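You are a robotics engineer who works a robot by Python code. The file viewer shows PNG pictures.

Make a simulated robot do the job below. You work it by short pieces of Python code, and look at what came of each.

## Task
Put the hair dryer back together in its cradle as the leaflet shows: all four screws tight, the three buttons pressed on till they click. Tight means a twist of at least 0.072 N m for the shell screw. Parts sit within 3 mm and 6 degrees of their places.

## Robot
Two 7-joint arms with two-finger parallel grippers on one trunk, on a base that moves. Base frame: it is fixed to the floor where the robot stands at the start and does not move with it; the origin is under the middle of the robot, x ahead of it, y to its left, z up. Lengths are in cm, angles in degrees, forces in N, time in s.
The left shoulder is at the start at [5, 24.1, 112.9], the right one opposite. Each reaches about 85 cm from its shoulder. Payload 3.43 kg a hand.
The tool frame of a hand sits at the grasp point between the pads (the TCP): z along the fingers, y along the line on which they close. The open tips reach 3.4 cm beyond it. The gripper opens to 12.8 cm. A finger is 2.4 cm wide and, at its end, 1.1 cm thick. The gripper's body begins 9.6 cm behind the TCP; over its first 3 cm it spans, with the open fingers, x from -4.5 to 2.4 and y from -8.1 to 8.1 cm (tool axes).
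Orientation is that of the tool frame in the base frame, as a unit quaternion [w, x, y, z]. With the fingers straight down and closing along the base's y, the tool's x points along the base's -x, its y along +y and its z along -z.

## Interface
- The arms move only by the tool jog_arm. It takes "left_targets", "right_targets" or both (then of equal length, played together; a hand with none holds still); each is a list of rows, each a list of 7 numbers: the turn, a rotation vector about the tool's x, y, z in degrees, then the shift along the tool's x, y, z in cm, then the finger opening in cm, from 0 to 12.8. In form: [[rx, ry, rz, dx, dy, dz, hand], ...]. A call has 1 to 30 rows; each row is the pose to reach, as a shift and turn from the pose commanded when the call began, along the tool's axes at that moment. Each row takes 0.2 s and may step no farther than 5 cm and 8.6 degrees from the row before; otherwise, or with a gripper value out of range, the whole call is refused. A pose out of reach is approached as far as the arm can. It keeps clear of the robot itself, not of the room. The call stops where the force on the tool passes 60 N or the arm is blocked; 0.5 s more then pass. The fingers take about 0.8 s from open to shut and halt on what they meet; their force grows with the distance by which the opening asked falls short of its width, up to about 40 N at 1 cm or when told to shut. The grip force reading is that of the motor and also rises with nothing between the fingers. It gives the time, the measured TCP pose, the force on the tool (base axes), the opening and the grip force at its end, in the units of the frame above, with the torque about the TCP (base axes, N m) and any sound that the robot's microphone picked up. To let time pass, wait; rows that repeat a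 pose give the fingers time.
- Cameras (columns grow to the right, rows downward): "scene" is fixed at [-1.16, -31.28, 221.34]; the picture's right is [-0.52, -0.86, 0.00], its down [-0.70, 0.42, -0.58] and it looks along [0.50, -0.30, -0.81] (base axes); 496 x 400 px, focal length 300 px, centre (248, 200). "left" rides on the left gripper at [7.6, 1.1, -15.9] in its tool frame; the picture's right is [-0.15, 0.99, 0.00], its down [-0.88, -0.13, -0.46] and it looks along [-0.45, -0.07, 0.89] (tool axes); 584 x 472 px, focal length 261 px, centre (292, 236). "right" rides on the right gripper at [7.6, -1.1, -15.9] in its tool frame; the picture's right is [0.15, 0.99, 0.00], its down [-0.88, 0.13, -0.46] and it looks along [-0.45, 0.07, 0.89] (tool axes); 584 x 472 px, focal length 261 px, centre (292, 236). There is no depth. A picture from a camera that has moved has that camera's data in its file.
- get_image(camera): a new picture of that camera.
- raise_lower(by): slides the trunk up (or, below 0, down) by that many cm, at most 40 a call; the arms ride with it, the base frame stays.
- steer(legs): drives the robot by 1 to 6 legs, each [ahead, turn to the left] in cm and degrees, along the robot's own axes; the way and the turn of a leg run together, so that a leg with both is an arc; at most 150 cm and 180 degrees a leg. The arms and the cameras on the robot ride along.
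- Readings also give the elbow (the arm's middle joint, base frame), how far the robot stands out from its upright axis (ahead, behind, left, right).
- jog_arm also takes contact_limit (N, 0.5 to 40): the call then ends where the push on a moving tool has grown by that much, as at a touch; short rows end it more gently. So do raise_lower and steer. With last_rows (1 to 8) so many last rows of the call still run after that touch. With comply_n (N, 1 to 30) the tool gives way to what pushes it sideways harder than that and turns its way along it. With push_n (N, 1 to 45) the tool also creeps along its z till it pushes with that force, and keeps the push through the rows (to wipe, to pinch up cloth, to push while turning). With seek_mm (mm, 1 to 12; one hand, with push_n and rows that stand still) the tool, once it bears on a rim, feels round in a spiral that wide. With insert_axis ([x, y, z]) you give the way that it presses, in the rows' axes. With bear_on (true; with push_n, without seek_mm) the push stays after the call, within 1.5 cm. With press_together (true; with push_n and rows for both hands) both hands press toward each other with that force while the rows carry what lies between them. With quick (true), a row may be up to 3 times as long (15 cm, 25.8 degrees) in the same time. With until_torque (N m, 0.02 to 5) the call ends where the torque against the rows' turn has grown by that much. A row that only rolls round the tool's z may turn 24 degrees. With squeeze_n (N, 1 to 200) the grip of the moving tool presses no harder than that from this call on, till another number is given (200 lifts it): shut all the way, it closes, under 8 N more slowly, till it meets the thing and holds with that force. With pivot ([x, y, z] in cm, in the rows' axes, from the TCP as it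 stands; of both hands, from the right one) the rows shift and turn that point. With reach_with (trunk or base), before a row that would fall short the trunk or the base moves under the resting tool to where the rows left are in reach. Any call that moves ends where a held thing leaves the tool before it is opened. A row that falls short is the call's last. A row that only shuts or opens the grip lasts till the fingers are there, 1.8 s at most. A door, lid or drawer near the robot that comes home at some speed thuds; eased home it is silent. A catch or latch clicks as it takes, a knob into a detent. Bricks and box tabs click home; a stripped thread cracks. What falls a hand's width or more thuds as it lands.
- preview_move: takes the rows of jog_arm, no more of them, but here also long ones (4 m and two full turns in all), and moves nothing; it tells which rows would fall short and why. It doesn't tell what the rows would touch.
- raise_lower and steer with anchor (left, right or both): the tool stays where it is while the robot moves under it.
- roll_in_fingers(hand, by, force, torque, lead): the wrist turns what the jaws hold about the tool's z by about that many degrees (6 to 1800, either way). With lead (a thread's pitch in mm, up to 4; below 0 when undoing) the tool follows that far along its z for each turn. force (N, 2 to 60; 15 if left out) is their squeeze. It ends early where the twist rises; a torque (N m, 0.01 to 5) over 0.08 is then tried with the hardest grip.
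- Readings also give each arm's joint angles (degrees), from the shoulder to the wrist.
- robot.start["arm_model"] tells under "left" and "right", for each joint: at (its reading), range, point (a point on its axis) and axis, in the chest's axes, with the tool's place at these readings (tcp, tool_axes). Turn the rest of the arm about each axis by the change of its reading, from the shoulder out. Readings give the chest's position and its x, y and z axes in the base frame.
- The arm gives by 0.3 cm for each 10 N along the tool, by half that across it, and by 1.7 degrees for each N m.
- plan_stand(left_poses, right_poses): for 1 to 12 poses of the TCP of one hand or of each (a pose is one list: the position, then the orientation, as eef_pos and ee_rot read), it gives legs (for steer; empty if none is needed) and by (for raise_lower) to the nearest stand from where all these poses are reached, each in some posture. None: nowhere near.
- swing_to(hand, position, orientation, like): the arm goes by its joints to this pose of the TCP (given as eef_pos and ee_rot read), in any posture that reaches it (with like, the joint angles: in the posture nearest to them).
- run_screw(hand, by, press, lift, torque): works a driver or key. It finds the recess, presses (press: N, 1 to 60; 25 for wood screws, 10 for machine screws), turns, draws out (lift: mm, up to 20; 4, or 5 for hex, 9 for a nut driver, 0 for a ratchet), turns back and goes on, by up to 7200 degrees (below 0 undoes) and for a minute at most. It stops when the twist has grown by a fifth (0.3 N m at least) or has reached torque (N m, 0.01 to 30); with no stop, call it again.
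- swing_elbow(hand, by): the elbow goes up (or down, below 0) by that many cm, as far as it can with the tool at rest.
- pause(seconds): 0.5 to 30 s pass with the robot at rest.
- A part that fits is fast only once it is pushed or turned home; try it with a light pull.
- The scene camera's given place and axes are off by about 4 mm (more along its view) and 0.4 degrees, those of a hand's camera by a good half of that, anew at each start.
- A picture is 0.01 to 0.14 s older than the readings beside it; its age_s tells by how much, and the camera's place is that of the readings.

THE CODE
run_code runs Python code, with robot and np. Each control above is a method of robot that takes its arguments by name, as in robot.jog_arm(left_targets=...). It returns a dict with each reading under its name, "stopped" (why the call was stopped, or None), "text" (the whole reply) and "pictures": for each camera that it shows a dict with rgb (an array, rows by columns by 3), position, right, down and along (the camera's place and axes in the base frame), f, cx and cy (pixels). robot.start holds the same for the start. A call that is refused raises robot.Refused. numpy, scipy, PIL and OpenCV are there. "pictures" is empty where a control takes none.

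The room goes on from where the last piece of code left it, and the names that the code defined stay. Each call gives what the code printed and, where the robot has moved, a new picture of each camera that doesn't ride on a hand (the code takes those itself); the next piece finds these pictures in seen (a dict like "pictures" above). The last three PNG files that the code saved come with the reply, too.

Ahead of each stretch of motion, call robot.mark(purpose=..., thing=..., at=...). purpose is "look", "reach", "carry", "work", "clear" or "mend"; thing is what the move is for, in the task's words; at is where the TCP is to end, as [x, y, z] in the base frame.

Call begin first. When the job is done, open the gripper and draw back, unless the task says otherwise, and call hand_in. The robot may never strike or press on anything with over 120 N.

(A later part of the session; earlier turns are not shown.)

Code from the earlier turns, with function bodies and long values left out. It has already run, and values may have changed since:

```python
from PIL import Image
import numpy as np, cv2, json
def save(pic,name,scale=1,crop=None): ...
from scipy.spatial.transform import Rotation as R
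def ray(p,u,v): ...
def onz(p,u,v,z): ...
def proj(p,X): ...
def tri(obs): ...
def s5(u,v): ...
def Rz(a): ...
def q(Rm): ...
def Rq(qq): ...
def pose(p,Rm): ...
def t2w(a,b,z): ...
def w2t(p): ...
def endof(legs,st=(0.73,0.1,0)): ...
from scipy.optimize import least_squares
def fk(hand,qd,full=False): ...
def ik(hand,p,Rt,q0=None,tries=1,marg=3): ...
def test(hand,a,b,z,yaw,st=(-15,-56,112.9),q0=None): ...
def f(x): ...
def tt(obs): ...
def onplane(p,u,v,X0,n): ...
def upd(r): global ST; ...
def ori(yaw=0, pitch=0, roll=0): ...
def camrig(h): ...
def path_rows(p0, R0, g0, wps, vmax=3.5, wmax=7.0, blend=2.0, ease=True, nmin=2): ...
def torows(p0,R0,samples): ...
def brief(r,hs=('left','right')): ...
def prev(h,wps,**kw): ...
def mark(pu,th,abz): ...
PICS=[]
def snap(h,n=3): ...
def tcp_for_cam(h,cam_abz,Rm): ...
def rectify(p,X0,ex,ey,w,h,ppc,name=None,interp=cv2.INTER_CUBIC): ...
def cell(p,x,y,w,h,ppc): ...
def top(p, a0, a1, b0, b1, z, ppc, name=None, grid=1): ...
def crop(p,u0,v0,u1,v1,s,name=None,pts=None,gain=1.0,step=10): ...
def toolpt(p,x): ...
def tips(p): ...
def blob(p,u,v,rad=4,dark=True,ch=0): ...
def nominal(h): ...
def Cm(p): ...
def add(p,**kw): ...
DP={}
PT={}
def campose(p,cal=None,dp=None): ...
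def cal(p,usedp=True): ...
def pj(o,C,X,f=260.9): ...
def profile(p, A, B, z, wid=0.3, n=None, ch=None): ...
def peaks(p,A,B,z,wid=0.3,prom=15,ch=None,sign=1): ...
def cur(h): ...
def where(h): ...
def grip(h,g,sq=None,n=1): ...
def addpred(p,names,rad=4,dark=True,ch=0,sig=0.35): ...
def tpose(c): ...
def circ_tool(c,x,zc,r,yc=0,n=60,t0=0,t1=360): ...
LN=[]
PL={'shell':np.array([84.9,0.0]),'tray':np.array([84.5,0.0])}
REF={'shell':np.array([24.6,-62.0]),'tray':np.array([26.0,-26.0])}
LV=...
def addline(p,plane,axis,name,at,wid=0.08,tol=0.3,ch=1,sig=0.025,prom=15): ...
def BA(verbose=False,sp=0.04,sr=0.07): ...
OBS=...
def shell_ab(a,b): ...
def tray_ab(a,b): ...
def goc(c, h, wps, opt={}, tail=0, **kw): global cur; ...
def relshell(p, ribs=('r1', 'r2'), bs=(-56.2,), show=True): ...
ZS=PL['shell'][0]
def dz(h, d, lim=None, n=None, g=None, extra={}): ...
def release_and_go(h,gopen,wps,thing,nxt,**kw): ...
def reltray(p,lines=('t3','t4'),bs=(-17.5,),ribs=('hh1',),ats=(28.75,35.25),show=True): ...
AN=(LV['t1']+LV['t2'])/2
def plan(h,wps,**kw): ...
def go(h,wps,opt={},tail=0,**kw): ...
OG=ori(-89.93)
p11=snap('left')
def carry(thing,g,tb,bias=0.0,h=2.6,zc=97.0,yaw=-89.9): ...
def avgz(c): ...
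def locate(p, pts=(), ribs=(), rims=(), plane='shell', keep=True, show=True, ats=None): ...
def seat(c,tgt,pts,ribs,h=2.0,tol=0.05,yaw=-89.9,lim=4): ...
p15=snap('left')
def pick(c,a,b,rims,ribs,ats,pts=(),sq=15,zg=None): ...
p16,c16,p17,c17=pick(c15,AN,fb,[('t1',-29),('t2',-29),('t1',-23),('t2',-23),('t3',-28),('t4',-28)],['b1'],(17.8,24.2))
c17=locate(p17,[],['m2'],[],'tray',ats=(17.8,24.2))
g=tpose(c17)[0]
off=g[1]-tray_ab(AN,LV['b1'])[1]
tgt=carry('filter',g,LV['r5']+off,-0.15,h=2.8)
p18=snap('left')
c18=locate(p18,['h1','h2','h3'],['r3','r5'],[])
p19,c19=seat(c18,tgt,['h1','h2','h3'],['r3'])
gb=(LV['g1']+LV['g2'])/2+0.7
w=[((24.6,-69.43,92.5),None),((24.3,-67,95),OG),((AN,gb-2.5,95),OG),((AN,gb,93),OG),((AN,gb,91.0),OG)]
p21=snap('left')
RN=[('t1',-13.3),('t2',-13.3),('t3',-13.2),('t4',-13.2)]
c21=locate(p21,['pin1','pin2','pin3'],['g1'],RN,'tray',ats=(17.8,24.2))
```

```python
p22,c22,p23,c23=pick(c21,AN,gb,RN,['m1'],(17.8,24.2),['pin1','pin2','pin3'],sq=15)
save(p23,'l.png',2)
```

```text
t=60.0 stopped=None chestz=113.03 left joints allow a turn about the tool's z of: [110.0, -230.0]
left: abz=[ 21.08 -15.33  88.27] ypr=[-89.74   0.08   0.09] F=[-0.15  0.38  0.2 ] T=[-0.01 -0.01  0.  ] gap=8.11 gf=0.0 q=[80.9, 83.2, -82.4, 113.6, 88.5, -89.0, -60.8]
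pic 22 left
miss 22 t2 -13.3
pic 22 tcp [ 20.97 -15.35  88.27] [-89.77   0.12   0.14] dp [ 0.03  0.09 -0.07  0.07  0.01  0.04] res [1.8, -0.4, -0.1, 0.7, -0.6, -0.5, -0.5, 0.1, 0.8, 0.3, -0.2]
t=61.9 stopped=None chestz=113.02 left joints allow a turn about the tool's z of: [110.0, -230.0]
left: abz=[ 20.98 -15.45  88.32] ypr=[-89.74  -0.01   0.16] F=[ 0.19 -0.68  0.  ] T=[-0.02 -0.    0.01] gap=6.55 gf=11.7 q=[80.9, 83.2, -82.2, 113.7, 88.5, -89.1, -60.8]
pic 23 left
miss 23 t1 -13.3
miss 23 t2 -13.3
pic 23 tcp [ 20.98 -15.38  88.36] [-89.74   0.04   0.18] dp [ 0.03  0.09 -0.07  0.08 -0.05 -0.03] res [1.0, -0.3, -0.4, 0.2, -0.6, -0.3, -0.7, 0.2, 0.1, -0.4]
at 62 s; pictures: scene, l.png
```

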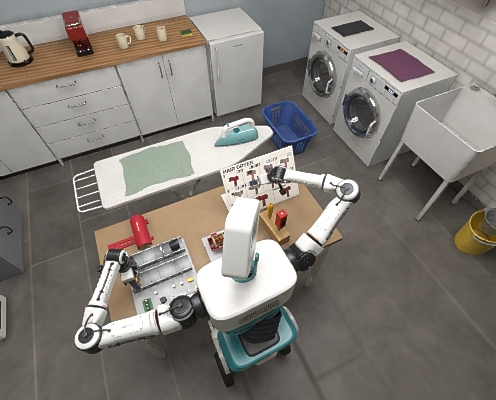

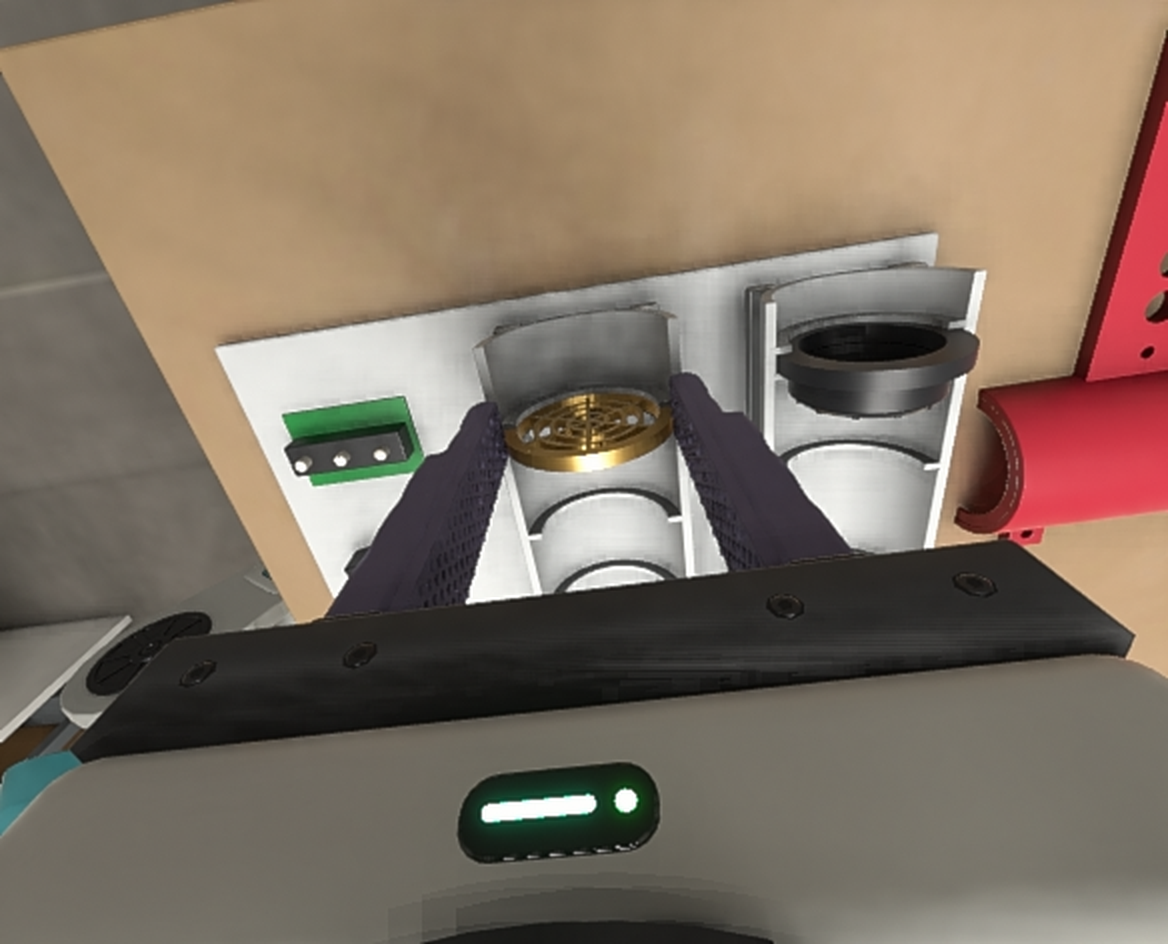

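```python
g=tpose(c23)[0];off=g[1]-tray_ab(AN,(LV['g1']+LV['g2'])/2)[1];print(off)
tgt=carry('grille',g,(LV['r1']+LV['r2'])/2+off,0.35,h=2.8,zc=96.8)
p24=snap('left');c24=locate(p24,['h1','h2','h4'],[],[]);print(tgt);save(p24,'l.png',2)
Image.fromarray(np.hstack([crop(p23,235,160,350,255,6,gain=1.3),crop(p24,235,160,350,255,6,gain=1.3)])).save('a.png')
```

```text
0.6189758319011407
t=66.2 stopped=None chestz=112.91 left joints allow a turn about the tool's z of: [160.0, -180.0]
left: abz=[ 24.48 -53.7   91.36] ypr=[-90.15   0.16   0.01] F=[-1.01 -0.83 -0.8 ] T=[0.01 0.03 0.02] gap=6.55 gf=11.9 q=[90.7, 19.1, -87.2, 102.9, 91.3, -92.8, -7.6]
pic 24 left
miss h1
miss h2
miss h4
pic 24 tcp [ 24.5  -53.65  91.36] [-90.1    0.11   0.05] dp [-0.03 -0.05  0.   -0.05  0.05 -0.05] res []
[ 24.58 -54.13  88.72]
at 66 s; pictures: scene, l.png, a.png
```

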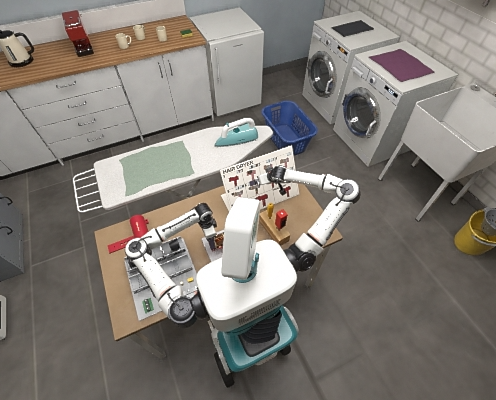

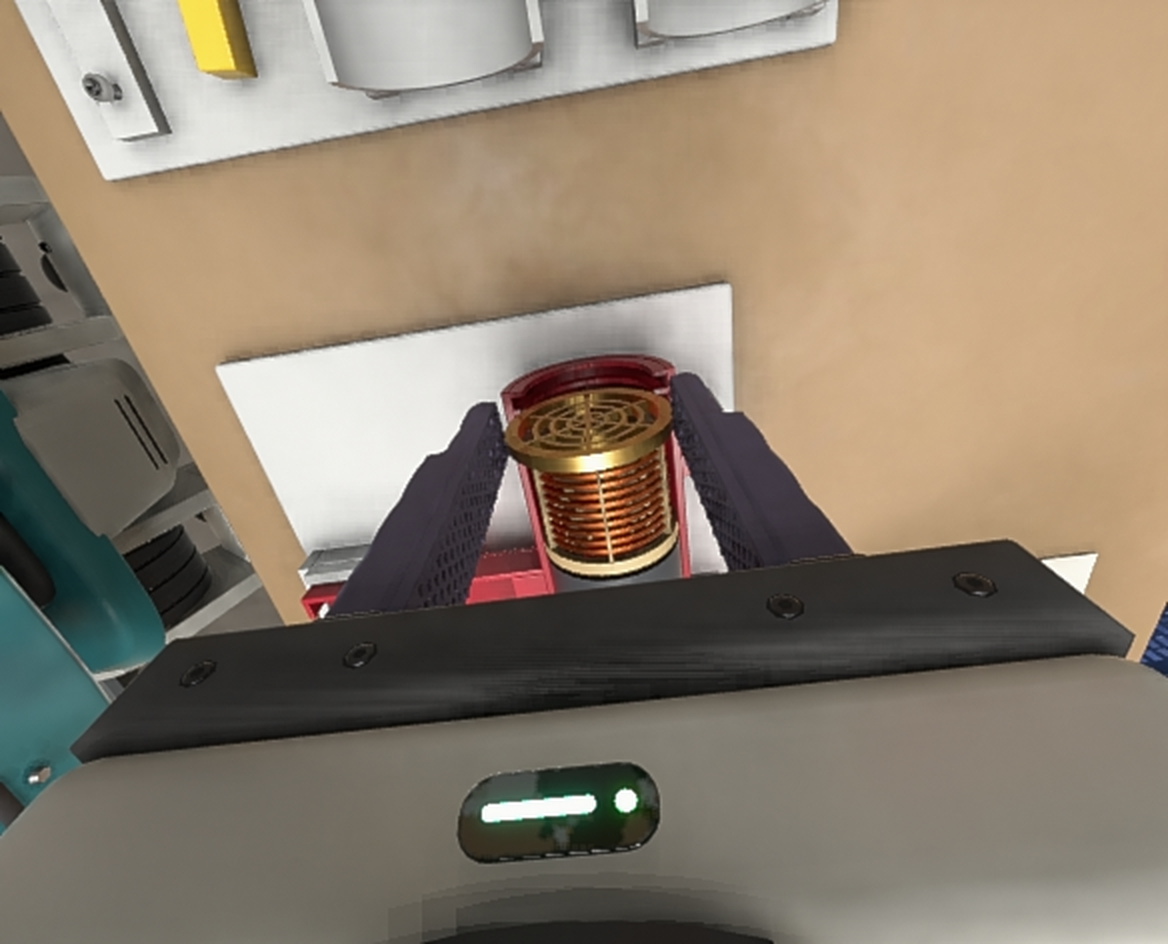

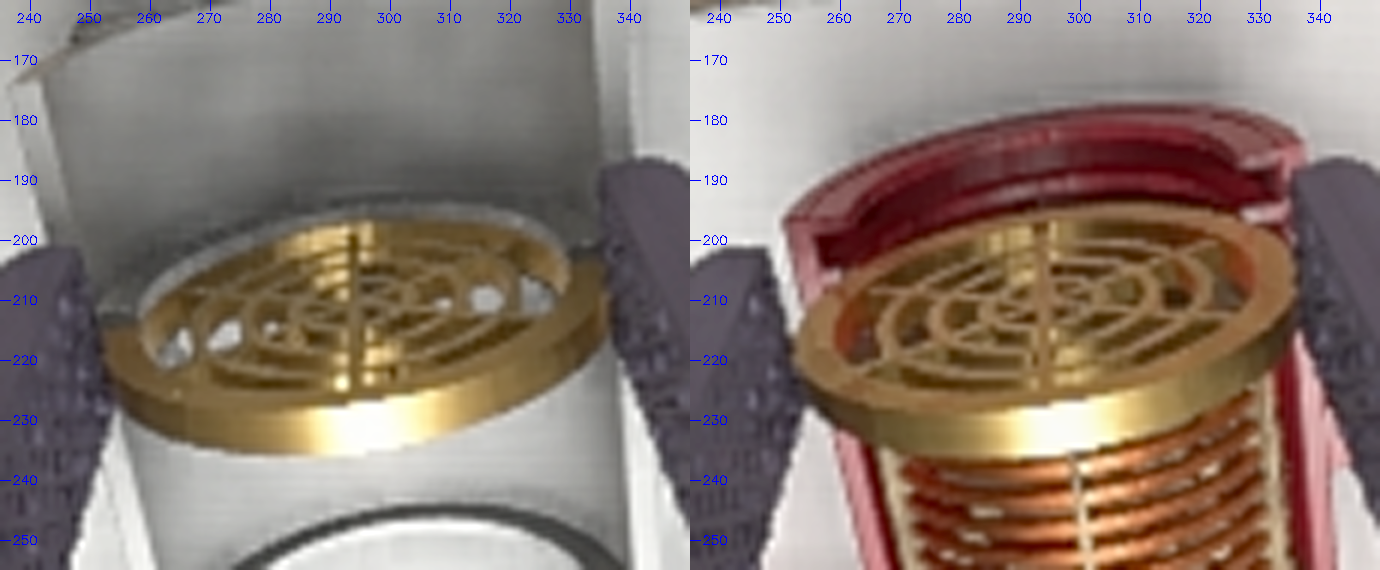

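```python
PL['plate']=np.array([80.5,0.1]);REF['plate']=np.array([19.,-62.])
def addedge(p,plane,axis,name,at,sign,wid=0.4,tol=0.45,ch=2,sig=0.025):
    c=cal(p);z=PL[plane][0];x=LV[name]
    A,B=((at,x-tol-.2),(at,x+tol+.2)) if axis==1 else ((x-tol-.2,at),(x+tol+.2,at))
    ab,g=profile(c,A,B,z,wid,ch=ch);d=np.gradient(g)*sign;xs=ab[:,axis]
    k=np.argmax(d*(np.abs(xs-x)<tol));w=np.clip(d-d[k]*.4,0,None)*(np.abs(xs-xs[k])<0.15)
    if d[k]<2: print('weak',p['id'],name,at);return
    y=(xs*w).sum()/w.sum();X=t2w(at,y,z) if axis==1 else t2w(y,at,z);u,v=proj(c,X)
    LN.append((p,plane,axis,name,u,v,sig*np.linalg.norm(c['position']-X)/22));return round(y,2)
LV.update(pl=-51.0,pn=5.9,pf=32.0)
top(cal(p24),3,34,-60,-38,80.5,36,'a.png');top(cal(p14),3,34,-60,-38,80.5,36,'b.png')
```

```text
Traceback (most recent call last):
  File "code40", line 12, in <module>
    top(cal(p24),3,34,-60,-38,80.5,36,'a.png');top(cal(p14),3,34,-60,-38,80.5,36,'b.png')
                                                       ^^^
NameError: name 'p14' is not defined
at 66 s; pictures: a.png
```

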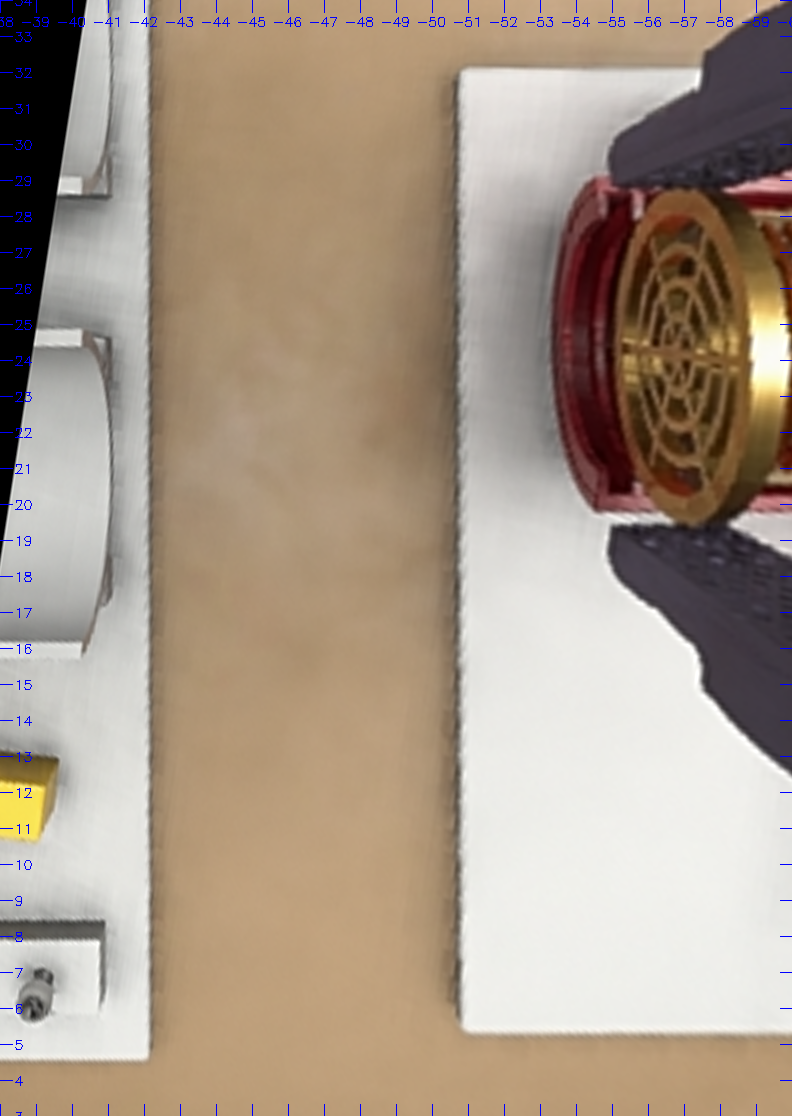

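```python
LV.update(pl=-50.8,pn=5.35,pf=32.1);PL['plate']=np.array([80.6,0.1])
def plate_edges(p,ats=(8,17,30.5),bs=(-52.5,)):
    return [addedge(p,'plate',1,'pl',a,-1) for a in ats]+[addedge(p,'plate',0,n,b,s) for b in bs for n,s in (('pn',1),('pf',-1))]
for i in (6,7,8,12,13,14,24): print(i,plate_edges(PICS[i]))
for i in (7,8):
    locate(PICS[i],['h2','h4'],['r1','r2','r3'],[('sn',-57),('sf',-57),('sn',-60),('sf',-60)],show=False)
addline(p24,'shell',1,'r1',27.8)
import time;t0=time.time();BA(True);print(time.time()-t0)
c24=cal(p24);print(tpose(c24),tpose(cal(p23)))
```

```text
6 [np.float64(-50.81), np.float64(-50.79), np.float64(-50.77), np.float64(5.42), np.float64(32.03)]
7 [np.float64(-50.66), np.float64(-50.64), np.float64(-50.6), np.float64(5.48), np.float64(32.14)]
8 [np.float64(-50.83), np.float64(-50.81), np.float64(-50.86), np.float64(5.26), np.float64(31.97)]
12 [np.float64(-50.78), np.float64(-50.78), np.float64(-50.74), np.float64(5.41), np.float64(32.1)]
13 [np.float64(-50.79), np.float64(-50.78), np.float64(-50.73), np.float64(5.41), np.float64(32.09)]
14 [np.float64(-50.83), np.float64(-50.82), np.float64(-50.78), np.float64(5.35), np.float64(32.05)]
24 [np.float64(-50.77), np.float64(-50.76), np.float64(-50.74), np.float64(5.36), np.float64(32.07)]
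cost 71.0 n 89 195 L [-0.2  -0.07  0.13  0.09 -0.23  0.15] +- [0.05 0.03 0.1  0.08 0.08 0.05] 
R [ 0.03 -0.01  0.19  0.13  0.03 -0.28] +- [0.15 0.15 0.16 0.17 0.15 0.14] tip [0.09 1.14 3.38]
bad [] [(8, 'pl', -0.06)] tips 0.44
{'shell': array([84.81,  0.12]), 'tray': array([84.47,  0.13]), 'plate': array([80.66,  0.12])} [0.11 0.08 0.1  0.06 0.13 0.07] {'b1': -33.52, 'g1': -15.56, 'g2': -16.52, 'hh1': -20.05, 'm1': -21.06, 'm2': -25.58, 'pf': 32.06, 'pl': -50.78, 'pn': 5.51, 'r1': -54.25, 'r2': -55.21, 'r3': -61.55, 'r4': -66.12, 'r5': -68.63, 'r6': -70.17, 'r7': -71.02, 'sfi': 28.13, 'sni': 21.08, 't1': 17.35, 't2': 24.73, 't3': 28.33, 't4': 35.7}
B1 [ 13.13 -21.79  82.7 ] [0.05 0.05 0.13]
B2 [ 12.74 -30.34  82.74] [0.06 0.07 0.17]
B3 [ 12.43 -34.18  82.77] [0.06 0.08 0.16]
h1 [ 19.82 -65.55  84.81] [0.03 0.04 0.11]
h2 [ 10.3  -65.57  84.81] [0.05 0.04 0.11]
h3 [ 29.34 -68.75  84.81] [0.03 0.05 0.11]
h4 [ 29.29 -56.72  84.81] [0.03 0.04 0.11]
pin1 [  7.55 -16.8   82.79] [0.04 0.04 0.11]
pin2 [  9.46 -16.79  82.73] [0.04 0.04 0.11]
pin3 [ 11.34 -16.78  82.71] [0.04 0.04 0.11]
trNR [  4.75 -42.21  80.54] [0.12 0.15 0.23]
ub1 [ 46.44 -15.72  80.71] [0.08 0.06 0.16]
ub2 [ 46.4  -13.82  80.74] [0.08 0.06 0.16]
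ub3 [ 46.37 -11.93  80.74] [0.08 0.06 0.16]
uh1 [ 46.45 -17.77  80.73] [0.07 0.05 0.15]
ulug [ 43.38 -27.29  80.74] [0.05 0.05 0.13]
yFL [ 13.35 -37.25  82.07] [0.06 0.06 0.13]
yFR [ 13.07 -39.78  82.22] [0.05 0.06 0.13]
yNL [ 11.87 -37.12  81.99] [0.07 0.13 0.19]
yNR [ 11.58 -39.43  82.42] [0.08 0.13 0.19]
{0: [0.07, 0.04, -0.09, -0.0, -0.04, 0.05], 3: [0.03, 0.01, 0.05, 0.01, -0.02, 0.0], 'L0': [0.0, -0.06, 0.02, -0.09, -0.01, -0.03], 'R0': [-0.01, 0.02, 0.01, 0.05, 0.0, 0.03], 1: [0.0, -0.02, -0.01, -0.06, -0.0, -0.01], 4: [0.02, -0.03, 0.01, 0.01, 0.02, 0.0], 6: [-0.05, 0.04, 0.08, 0.02, 0.02, -0.02], 5: [0.02, -0.03, 0.03, 0.01, -0.0, -0.0], 11: [-0.05, -0.03, 0.07, -0.01, -0.04, 0.0], 12: [0.06, 0.05, -0.05, 0.01, -0.02, 0.01], 13: [-0.03, 0.03, -0.04, 0.01, 0.02, 0.01], 14: [-0.01, -0.01, 0.07, 0.0, 0.01, -0.02], 18: [-0.01, -0.02, -0.01, -0.01, -0.01, 0.01], 19: [0.09, -0.04, -0.04, -0.02, -0.05, 0.02], 20: [-0.06, -0.01, 0.01, 0.0, 0.02, 0.01], 21: [-0.03, 0.06, -0.02, 0.02, 0.03, -0.03], 22: [0.02, 0.04, -0.04, 0.02, -0.03, 0.01], 23: [0.04, 0.06, -0.03, 0.02, -0.03, -0.02], 7: [-0.07, -0.06, 0.01, -0.03, 0.04, -0.01], 8: [0.1, 0.08, 0.01, 0.02, -0.05, -0.01], 15: [0.01, -0.06, -0.01, -0.02, -0.01, -0.0], 16: [-0.03, 0.0, -0.02, -0.0, 0.01, 0.01], 17: [-0.03, 0.01, -0.01, -0.0, 0.01, 0.01], 24: [-0.02, -0.06, 0.01, -0.02, 0.01, -0.01]}
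3.6930432319641113
(array([ 24.51, -53.66,  91.37]), array([-90.06,   0.07,   0.09])) (array([ 20.99, -15.41,  88.4 ]), array([-89.73,   0.1 ,   0.18]))
at 66 s; pictures: none, as the robot has not moved
```

```python
AS=(LV['sni']+LV['sfi'])/2;ZS=PL['shell'][0];ZT=PL['tray'][0];AF=(LV['t3']+LV['t4'])/2;AN=(LV['t1']+LV['t2'])/2
def locate(p,pts=(),ribs=(),rims=(),plane='shell',keep=True,show=True,ats=None):
    DP.pop(p['id'],None);c=cal(p,False);n0,nl=len(OBS),len(LN)
    for n in pts:
        if n=='plate': plate_edges(p);continue
        u,v=proj(c,PT[n]);d=np.linalg.norm(c['position']-PT[n]);bright=n.startswith('pin')
        rad=max(3.5,(0.43 if not bright else .45)*261/d)
        if min(u,v)<rad+3 or u>584-rad-3: continue
        try: uu,vv=blob(p,u,v,rad+1,not bright,None if bright else 0);uu,vv=blob(p,uu,vv,rad,not bright,None if bright else 0)
        except Exception: continue
        if np.hypot(uu-u,vv-v)<4: OBS.append((p,n,uu,vv,0.35))
        else: print('miss',n)
    for at in (ats or (21.35,27.85)):
        for n in ribs: addline(p,plane,1,n,at,ch=1 if plane=='shell' else None)
    for n,b in rims: addline(p,plane,0,n,b,0.2,ch=1 if plane=='shell' else None)
    t2=p['tcp']-c['tcp'];r2=np.degrees((Rq(p['quat'])*R.from_matrix(c['Rt']).inv()).as_rotvec())
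    for it in range(2):
        ob=[o for o in OBS if o[0]['id']==p['id'] and o[1] in PT];ln=[o for o in LN if o[0]['id']==p['id']]
        def f(dp):
            o,C,_,_=campose(p,None,dp);e=[(pj(o,C,PT[x[1]])-x[2:4])/x[4] for x in ob];el=[]
            for x in ln:
                d=C@np.array([(x[4]-292)/260.9,(x[5]-236)/260.9,1]);W=o+d*(PL[x[1]][0]-o[2])/d[2];ab=w2t(W)[:2]-REF[x[1]];y=np.radians(PL[x[1]][1])
                ab=np.array([ab[0]*np.cos(y)+ab[1]*np.sin(y),-ab[0]*np.sin(y)+ab[1]*np.cos(y)])+REF[x[1]];el.append((ab[x[2]]-LV[x[3]])/x[6])
            return np.r_[np.ravel(e),el,(dp[:3]-t2/2)/0.045,(dp[3:]-r2/2)/0.07]
        s=least_squares(f,np.zeros(6),loss='soft_l1',f_scale=1.5);DP[p['id']]=s.x
        bad=[id(x) for k,x in enumerate(ob) if np.abs(s.fun[2*k:2*k+2]).max()>3]+[id(x) for k,x in enumerate(ln) if abs(s.fun[2*len(ob)+k])>3]
        if not bad: break
        print('dropped',[x[1] for x in ob if id(x) in bad],[x[3] for x in ln if id(x) in bad])
        OBS[:]=[x for x in OBS if id(x) not in bad];LN[:]=[x for x in LN if id(x) not in bad]
    if not keep: OBS[:]=[x for x in OBS if x[0]['id']!=p['id']];LN[:]=[x for x in LN if x[0]['id']!=p['id']]
    c=cal(p);t,e=tpose(c)
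    if show: print('pic',p['id'],'tcp',t,e,'dp',s.x,'res',np.round(s.fun[:-6],1).tolist())
    return c
g=tpose(cal(p23))[0];off=g[1]-tray_ab(AN,(LV['g1']+LV['g2'])/2)[1]+0.02
tgt=np.array([*shell_ab(AS,(LV['r1']+LV['r2'])/2+off),ZS+g[2]-ZT]);print(tgt)
p25,c25=seat(c24,tgt,['plate'],[],yaw=-89.8,lim=3);save(p25,'l.png',2)
```

```text
[ 24.59 -54.07  88.74]
t=67.2 stopped=None chestz=112.91 left joints allow a turn about the tool's z of: [160.0, -180.0]
left: abz=[ 24.6  -54.05  90.97] ypr=[-90.15   0.08   0.09] F=[-0.41  0.05  0.4 ] T=[-0.    0.01 -0.01] gap=6.55 gf=11.7 q=[90.2, 18.3, -87.6, 102.2, 90.6, -92.4, -7.6]
pic 25 left
pic 25 tcp [ 24.62 -54.07  90.84] [-90.1    0.01   0.12] dp [-0.07  0.09  0.13 -0.03  0.07 -0.06] res [-0.1, -0.2, -0.0, 0.2, 0.3]
err [-0.03  0.  ]
t=69.3 stopped=stopped in row 7 (left hand): the force on the tool changed by as much as was asked; the commanded pose now lies on the row's line, as far along as the tool got chestz=112.8 left joints allow a turn about the tool's z of: [160.0, -180.0]|stopped in row 7 (left hand): the force on the tool changed by as much as was asked; the commanded pose now lies on the row's line, as far along as the tool got
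left: abz=[ 24.63 -54.15  88.74] ypr=[-90.15   0.16   0.01] F=[ 0.57 -0.53  0.9 ] T=[-0.01 -0.01  0.  ] gap=6.55 gf=11.8 q=[89.4, 18.5, -90.0, 102.3, 89.4, -89.9, -7.7]
pic 26 left
pic 26 tcp [ 24.62 -54.05  88.8 ] [-90.11   0.12   0.04] dp [-0.    0.03 -0.14 -0.02  0.01 -0.07] res [-0.3, -0.3, -0.1, -0.4, 0.4]
left to seat [0.03 0.02 0.06]
at 69 s; pictures: scene, l.png
```

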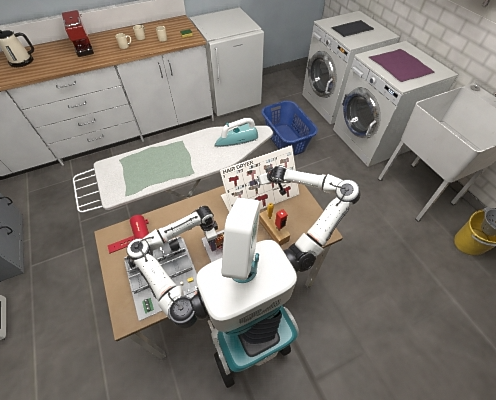

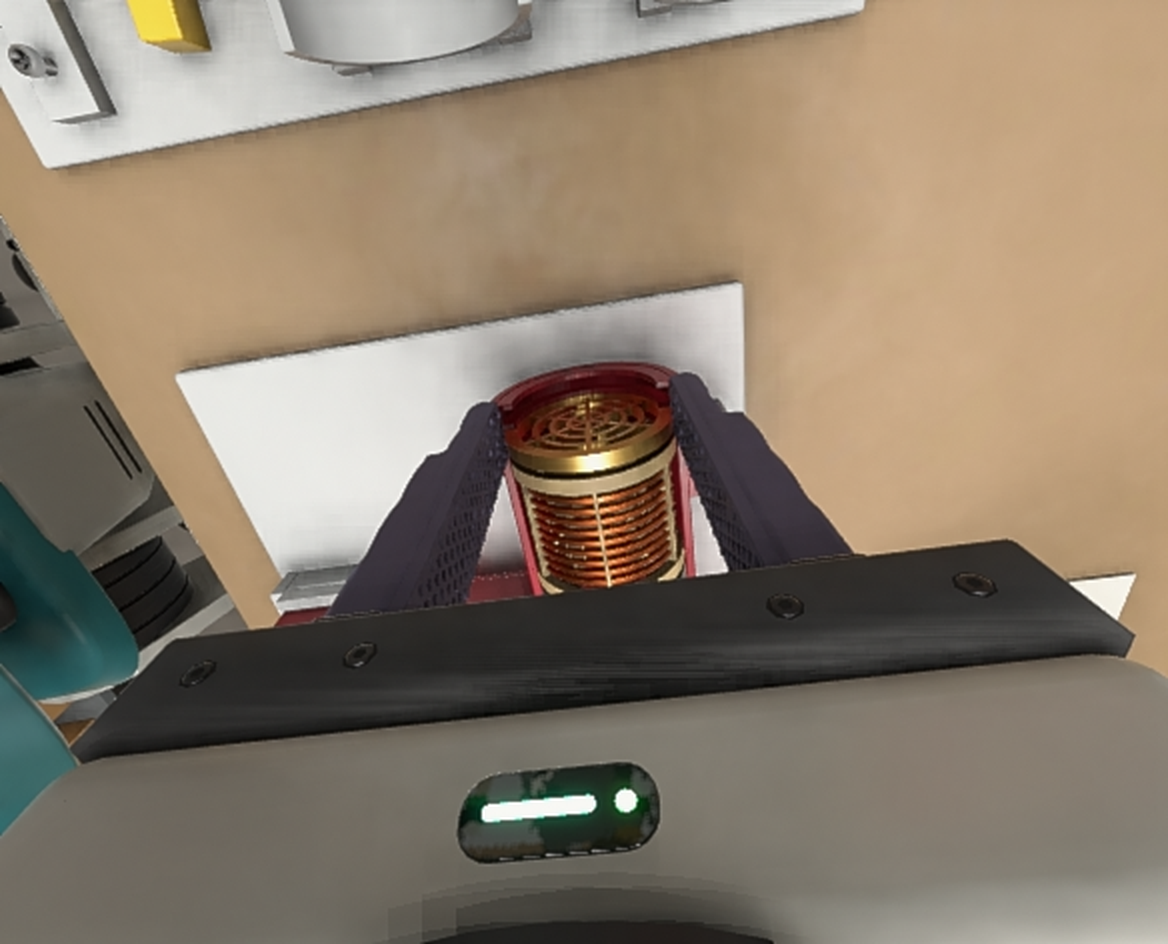

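```python
mb=LV['me1']-0.435-0.7
w=[((24.6,-54.05,92.5),None),((25.5,-52,94.5),OG),((AF,mb-2,94.5),OG),((AF,mb,93),OG),((AF,mb,91.0),OG)]
release_and_go('left',8.4,w,'grille','mesh',vmax=3.5,blend=1.5)
p27=snap('left');save(p27,'l.png',2)
RF=[('t1',-23.3),('t2',-23.3),('t3',-23.2),('t4',-23.2),('t3',-28),('t4',-28)]
for at in (17.8,24.2): addline(p27,'tray',1,'m2',at,ch=None);addline(p27,'tray',1,'m1',at,ch=None)
c27=locate(p27,['uh1','ulug'],[],RF,'tray',ats=(28.8,35.2))
for a in (28.8,35.2): print(peaks(c27,(a,-19),(a,-33),ZT,0.08,20))
```

```text
t=70.1 stopped=None chestz=112.8 left joints allow a turn about the tool's z of: [160.0, -180.0]
left: abz=[ 24.63 -54.15  88.74] ypr=[-90.15   0.16   0.01] F=[-0.11 -0.72  0.1 ] T=[0.01 0.04 0.01] gap=8.43 gf=0.0 q=[89.4, 18.5, -90.0, 102.3, 89.4, -89.9, -7.7]
t=72.7 stopped=None chestz=112.73 left joints allow a turn about the tool's z of: [130.0, -210.0]
left: abz=[ 31.96 -31.25  90.95] ypr=[-90.15   0.16   0.01] F=[ 0.17 -0.58 -1.1 ] T=[-0.    0.02 -0.02] gap=8.43 gf=0.1 q=[89.1, 49.2, -85.6, 97.7, 90.0, -93.8, -43.0]
pic 27 left
pic 27 tcp [ 31.91 -31.14  90.92] [-90.12   0.16  -0.02] dp [ 0.01 -0.03 -0.14 -0.01 -0.04 -0.01] res [-0.3, -0.5, -0.3, 0.3, -0.6, 0.5, -0.5, -0.4, -0.0, 0.5, 0.3, 0.0]
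[(-20.05, 0.27), (-20.05, 0.27), (-23.22, 5.06), (-26.39, 0.28), (-27.75, 1.75), (-30.04, 0.22), (-31.05, 0.52)]
[(-20.04, 0.25), (-23.18, 5.03), (-26.38, 0.28), (-30.03, 0.17), (-30.93, 0.54)]
at 73 s; pictures: scene, l.png
```

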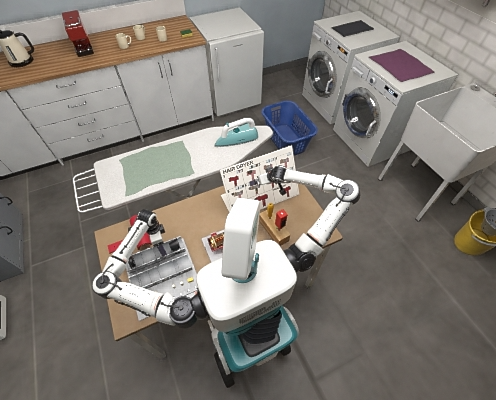

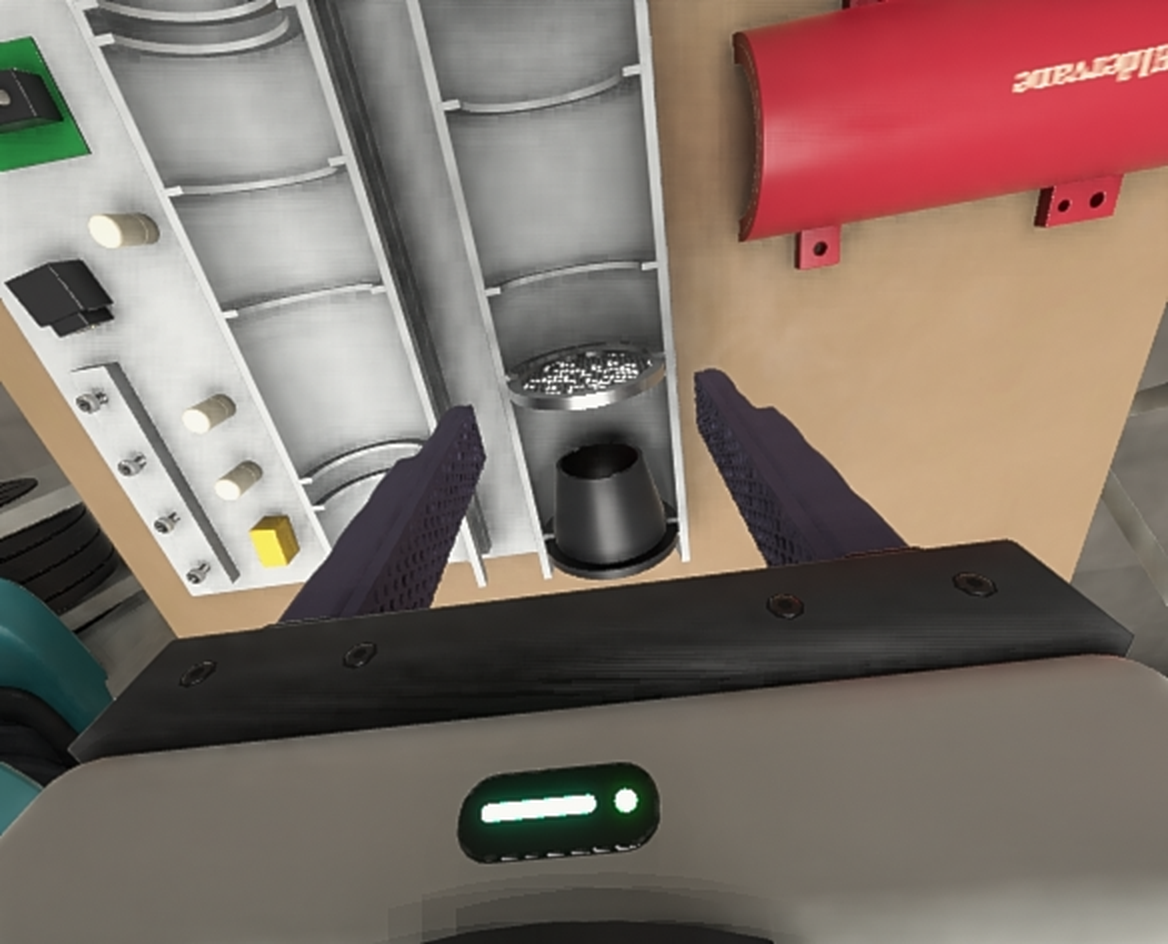

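```python
LV['hh2']=-26.40;LV['me1']=-30.05
for at in (28.8,35.2):
    for n in ('hh2','hh1'): addline(p27,'tray',1,n,at,ch=None)
p28,c28,p29,c29=pick(c27,AF,mb-0.02,RF,['hh1','hh2'],(28.8,35.2),['ulug'],sq=15)
save(p29,'l.png',2)
```

```text
t=74.5 stopped=None chestz=112.73 left joints allow a turn about the tool's z of: [120.0, -210.0]
left: abz=[ 32.3  -31.13  88.24] ypr=[-90.15   0.17  -0.15] F=[0.56 0.37 0.4 ] T=[0.02 0.01 0.  ] gap=8.05 gf=0.0 q=[86.1, 49.0, -86.4, 97.0, 87.7, -90.9, -43.4]
pic 28 left
pic 28 tcp [ 32.16 -31.11  88.15] [-90.     0.22  -0.09] dp [ 0.   -0.15 -0.03  0.02  0.05 -0.12] res [-0.4, -0.3, 0.2, 0.4, -0.2, 0.5, -0.7, -0.0, 0.1, 0.2, 0.0, 0.5]
t=76.8 stopped=None chestz=112.73 left joints allow a turn about the tool's z of: [120.0, -210.0]
left: abz=[ 32.13 -31.24  88.32] ypr=[-89.74  -0.16  -0.01] F=[-0.84  0.3   0.7 ] T=[0.07 0.02 0.02] gap=6.65 gf=12.7 q=[86.3, 48.8, -86.5, 97.2, 87.5, -91.2, -42.8]
pic 29 left
pic 29 tcp [ 32.11 -31.18  88.25] [-89.84  -0.19  -0.04] dp [ 0.06 -0.05 -0.06 -0.05 -0.07  0.09] res [-0.4, -0.3, -0.2, 0.2, -0.3, 0.4, -0.9, -0.1, -0.1, 0.2, 0.1, 0.0]
at 77 s; pictures: scene, l.png
```

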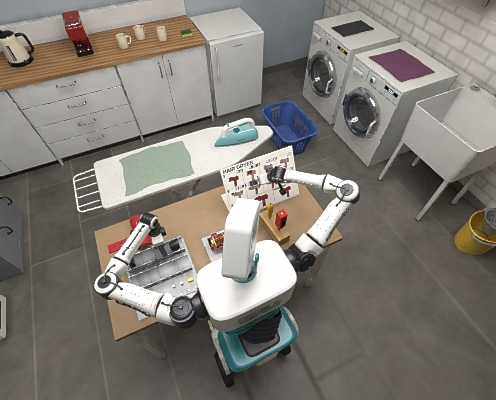

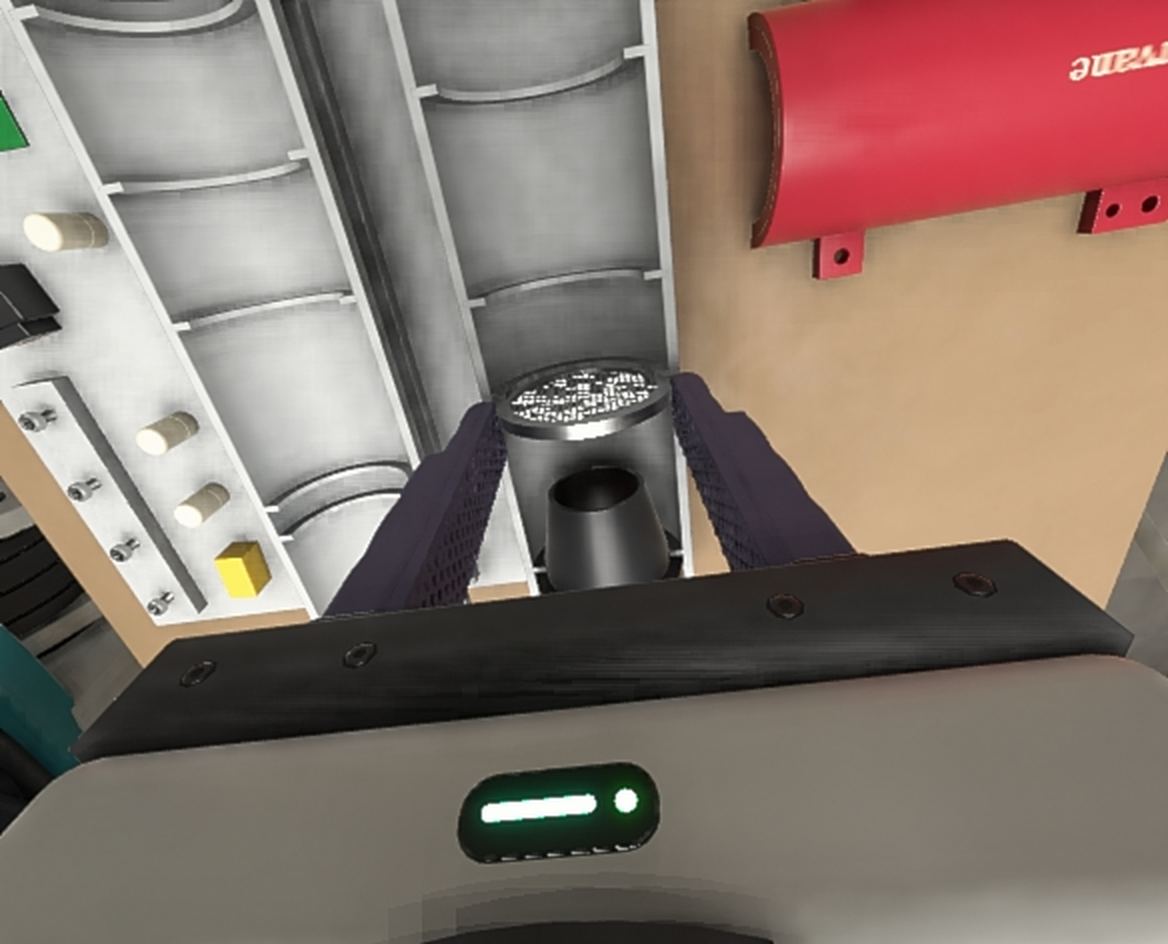

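```python
g=tpose(c29)[0];off=g[1]-tray_ab(AF,LV['me1'])[1];print(off)
tgt=carry('mesh',g,LV['r6']+off,-0.3,h=2.8,zc=96.8)
p30=snap('left');c30=locate(p30,['h1','h2','h3'],['r3'],[]);print(tgt);save(p30,'l.png',2)
Image.fromarray(np.hstack([crop(p29,235,160,350,255,6,gain=1.3),crop(p30,235,160,350,255,6,gain=1.3)])).save('a.png')
```

```text
-1.1424717871066257
t=81.1 stopped=None chestz=112.72 left joints allow a turn about the tool's z of: [160.0, -180.0]
left: abz=[ 24.52 -72.48  91.45] ypr=[-89.98   1.07  -0.18] F=[ -1.78 -10.8    3.4 ] T=[-0.24  0.03  0.03] gap=6.68 gf=13.6 q=[92.6, -15.1, -88.3, 68.3, 92.1, -90.8, -7.9]
pic 30 left
miss 30 r3 21.35
miss 30 r3 27.85
dropped ['h2', 'h3'] []
pic 30 tcp [ 24.53 -72.6   91.5 ] [-89.93   1.12  -0.09] dp [ 0.03 -0.15 -0.06  0.03  0.07 -0.05] res [0.4, 0.7]
[ 24.63 -71.31  88.59]
at 81 s; pictures: scene, l.png, a.png
```

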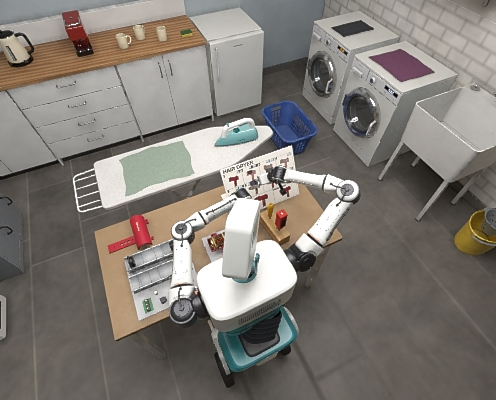

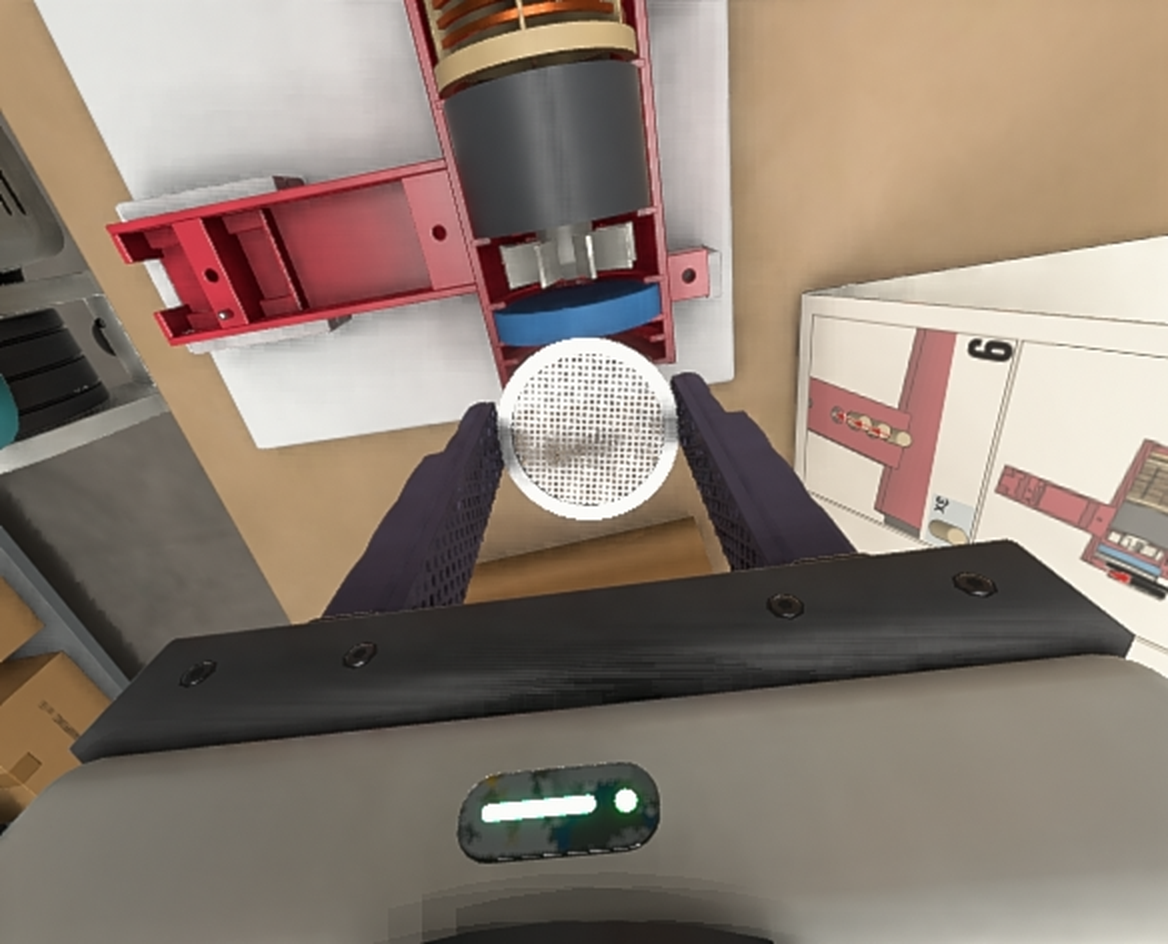

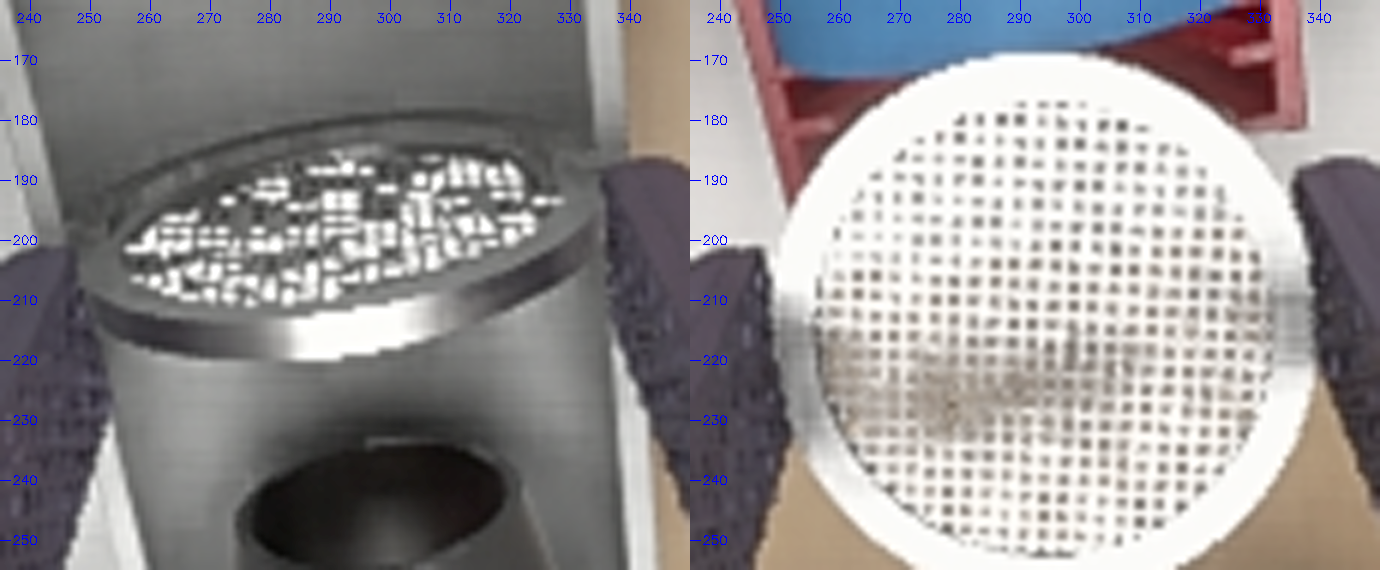

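```python
OBS[:]=[x for x in OBS if x[0]['id']!=30];LN[:]=[x for x in LN if x[0]['id']!=30];DP.pop(30,None)
c30=cal(p30,False)
print(addedge(p30,'plate',0,'pn',-60,1),addedge(p30,'plate',0,'pf',-62,-1),addedge(p30,'plate',0,'pf',-70,-1));LN[:]=[x for x in LN if x[0]['id']!=30]
for n in ['h1','h2','h3']:
    u,v=proj(c30,PT[n]);uu,vv=blob(p30,u,v,7);uu,vv=blob(p30,uu,vv,5.5);print(n,w2t(onz(c30,uu,vv,ZS))-w2t(PT[n]))
def circ_w(c,a,b,z,r,t0=0,t1=360,n=40):
    t=np.radians(np.linspace(t0,t1,n));return proj(c,np.array([t2w(a+r*np.sin(x),b,z+r*np.cos(x)) for x in t]))
def disc_tool(c,cen,th,r=3.43,side=0,n=36,t0=0,t1=360):
    # th: tilt, lower edge toward tool +x
    d=np.array([np.sin(np.radians(th)),0,np.cos(np.radians(th))]);nn=np.array([d[2],0,-d[0]]);t=np.radians(np.linspace(t0,t1,n))
    X=np.array(cen)+side*nn+r*(np.cos(t)[:,None]*d+np.sin(t)[:,None]*np.array([0,1,0]))
    return proj(c,c['tcp']+X@c['Rt'].T)
pts=np.vstack([circ_w(c30,AS,-68.8,ZS-.08,3.43,-90,90,13),circ_w(c30,AS,-70.0,ZS-.08,3.43,-90,90,13),disc_tool(c30,(0.8,0,3.5),68,side=.25)])
crop(p30,225,90,365,270,7,'a.png',pts=pts)
top(c30,5,33,-77,-58,ZS,44,'b.png')
```

```text
5.45 32.03 32.07
h1 [-0.07  0.15  0.  ]
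h2 [-0.08  0.01 -0.  ]
h3 [-0.02  0.3  -0.  ]
at 81 s; pictures: a.png, b.png
```

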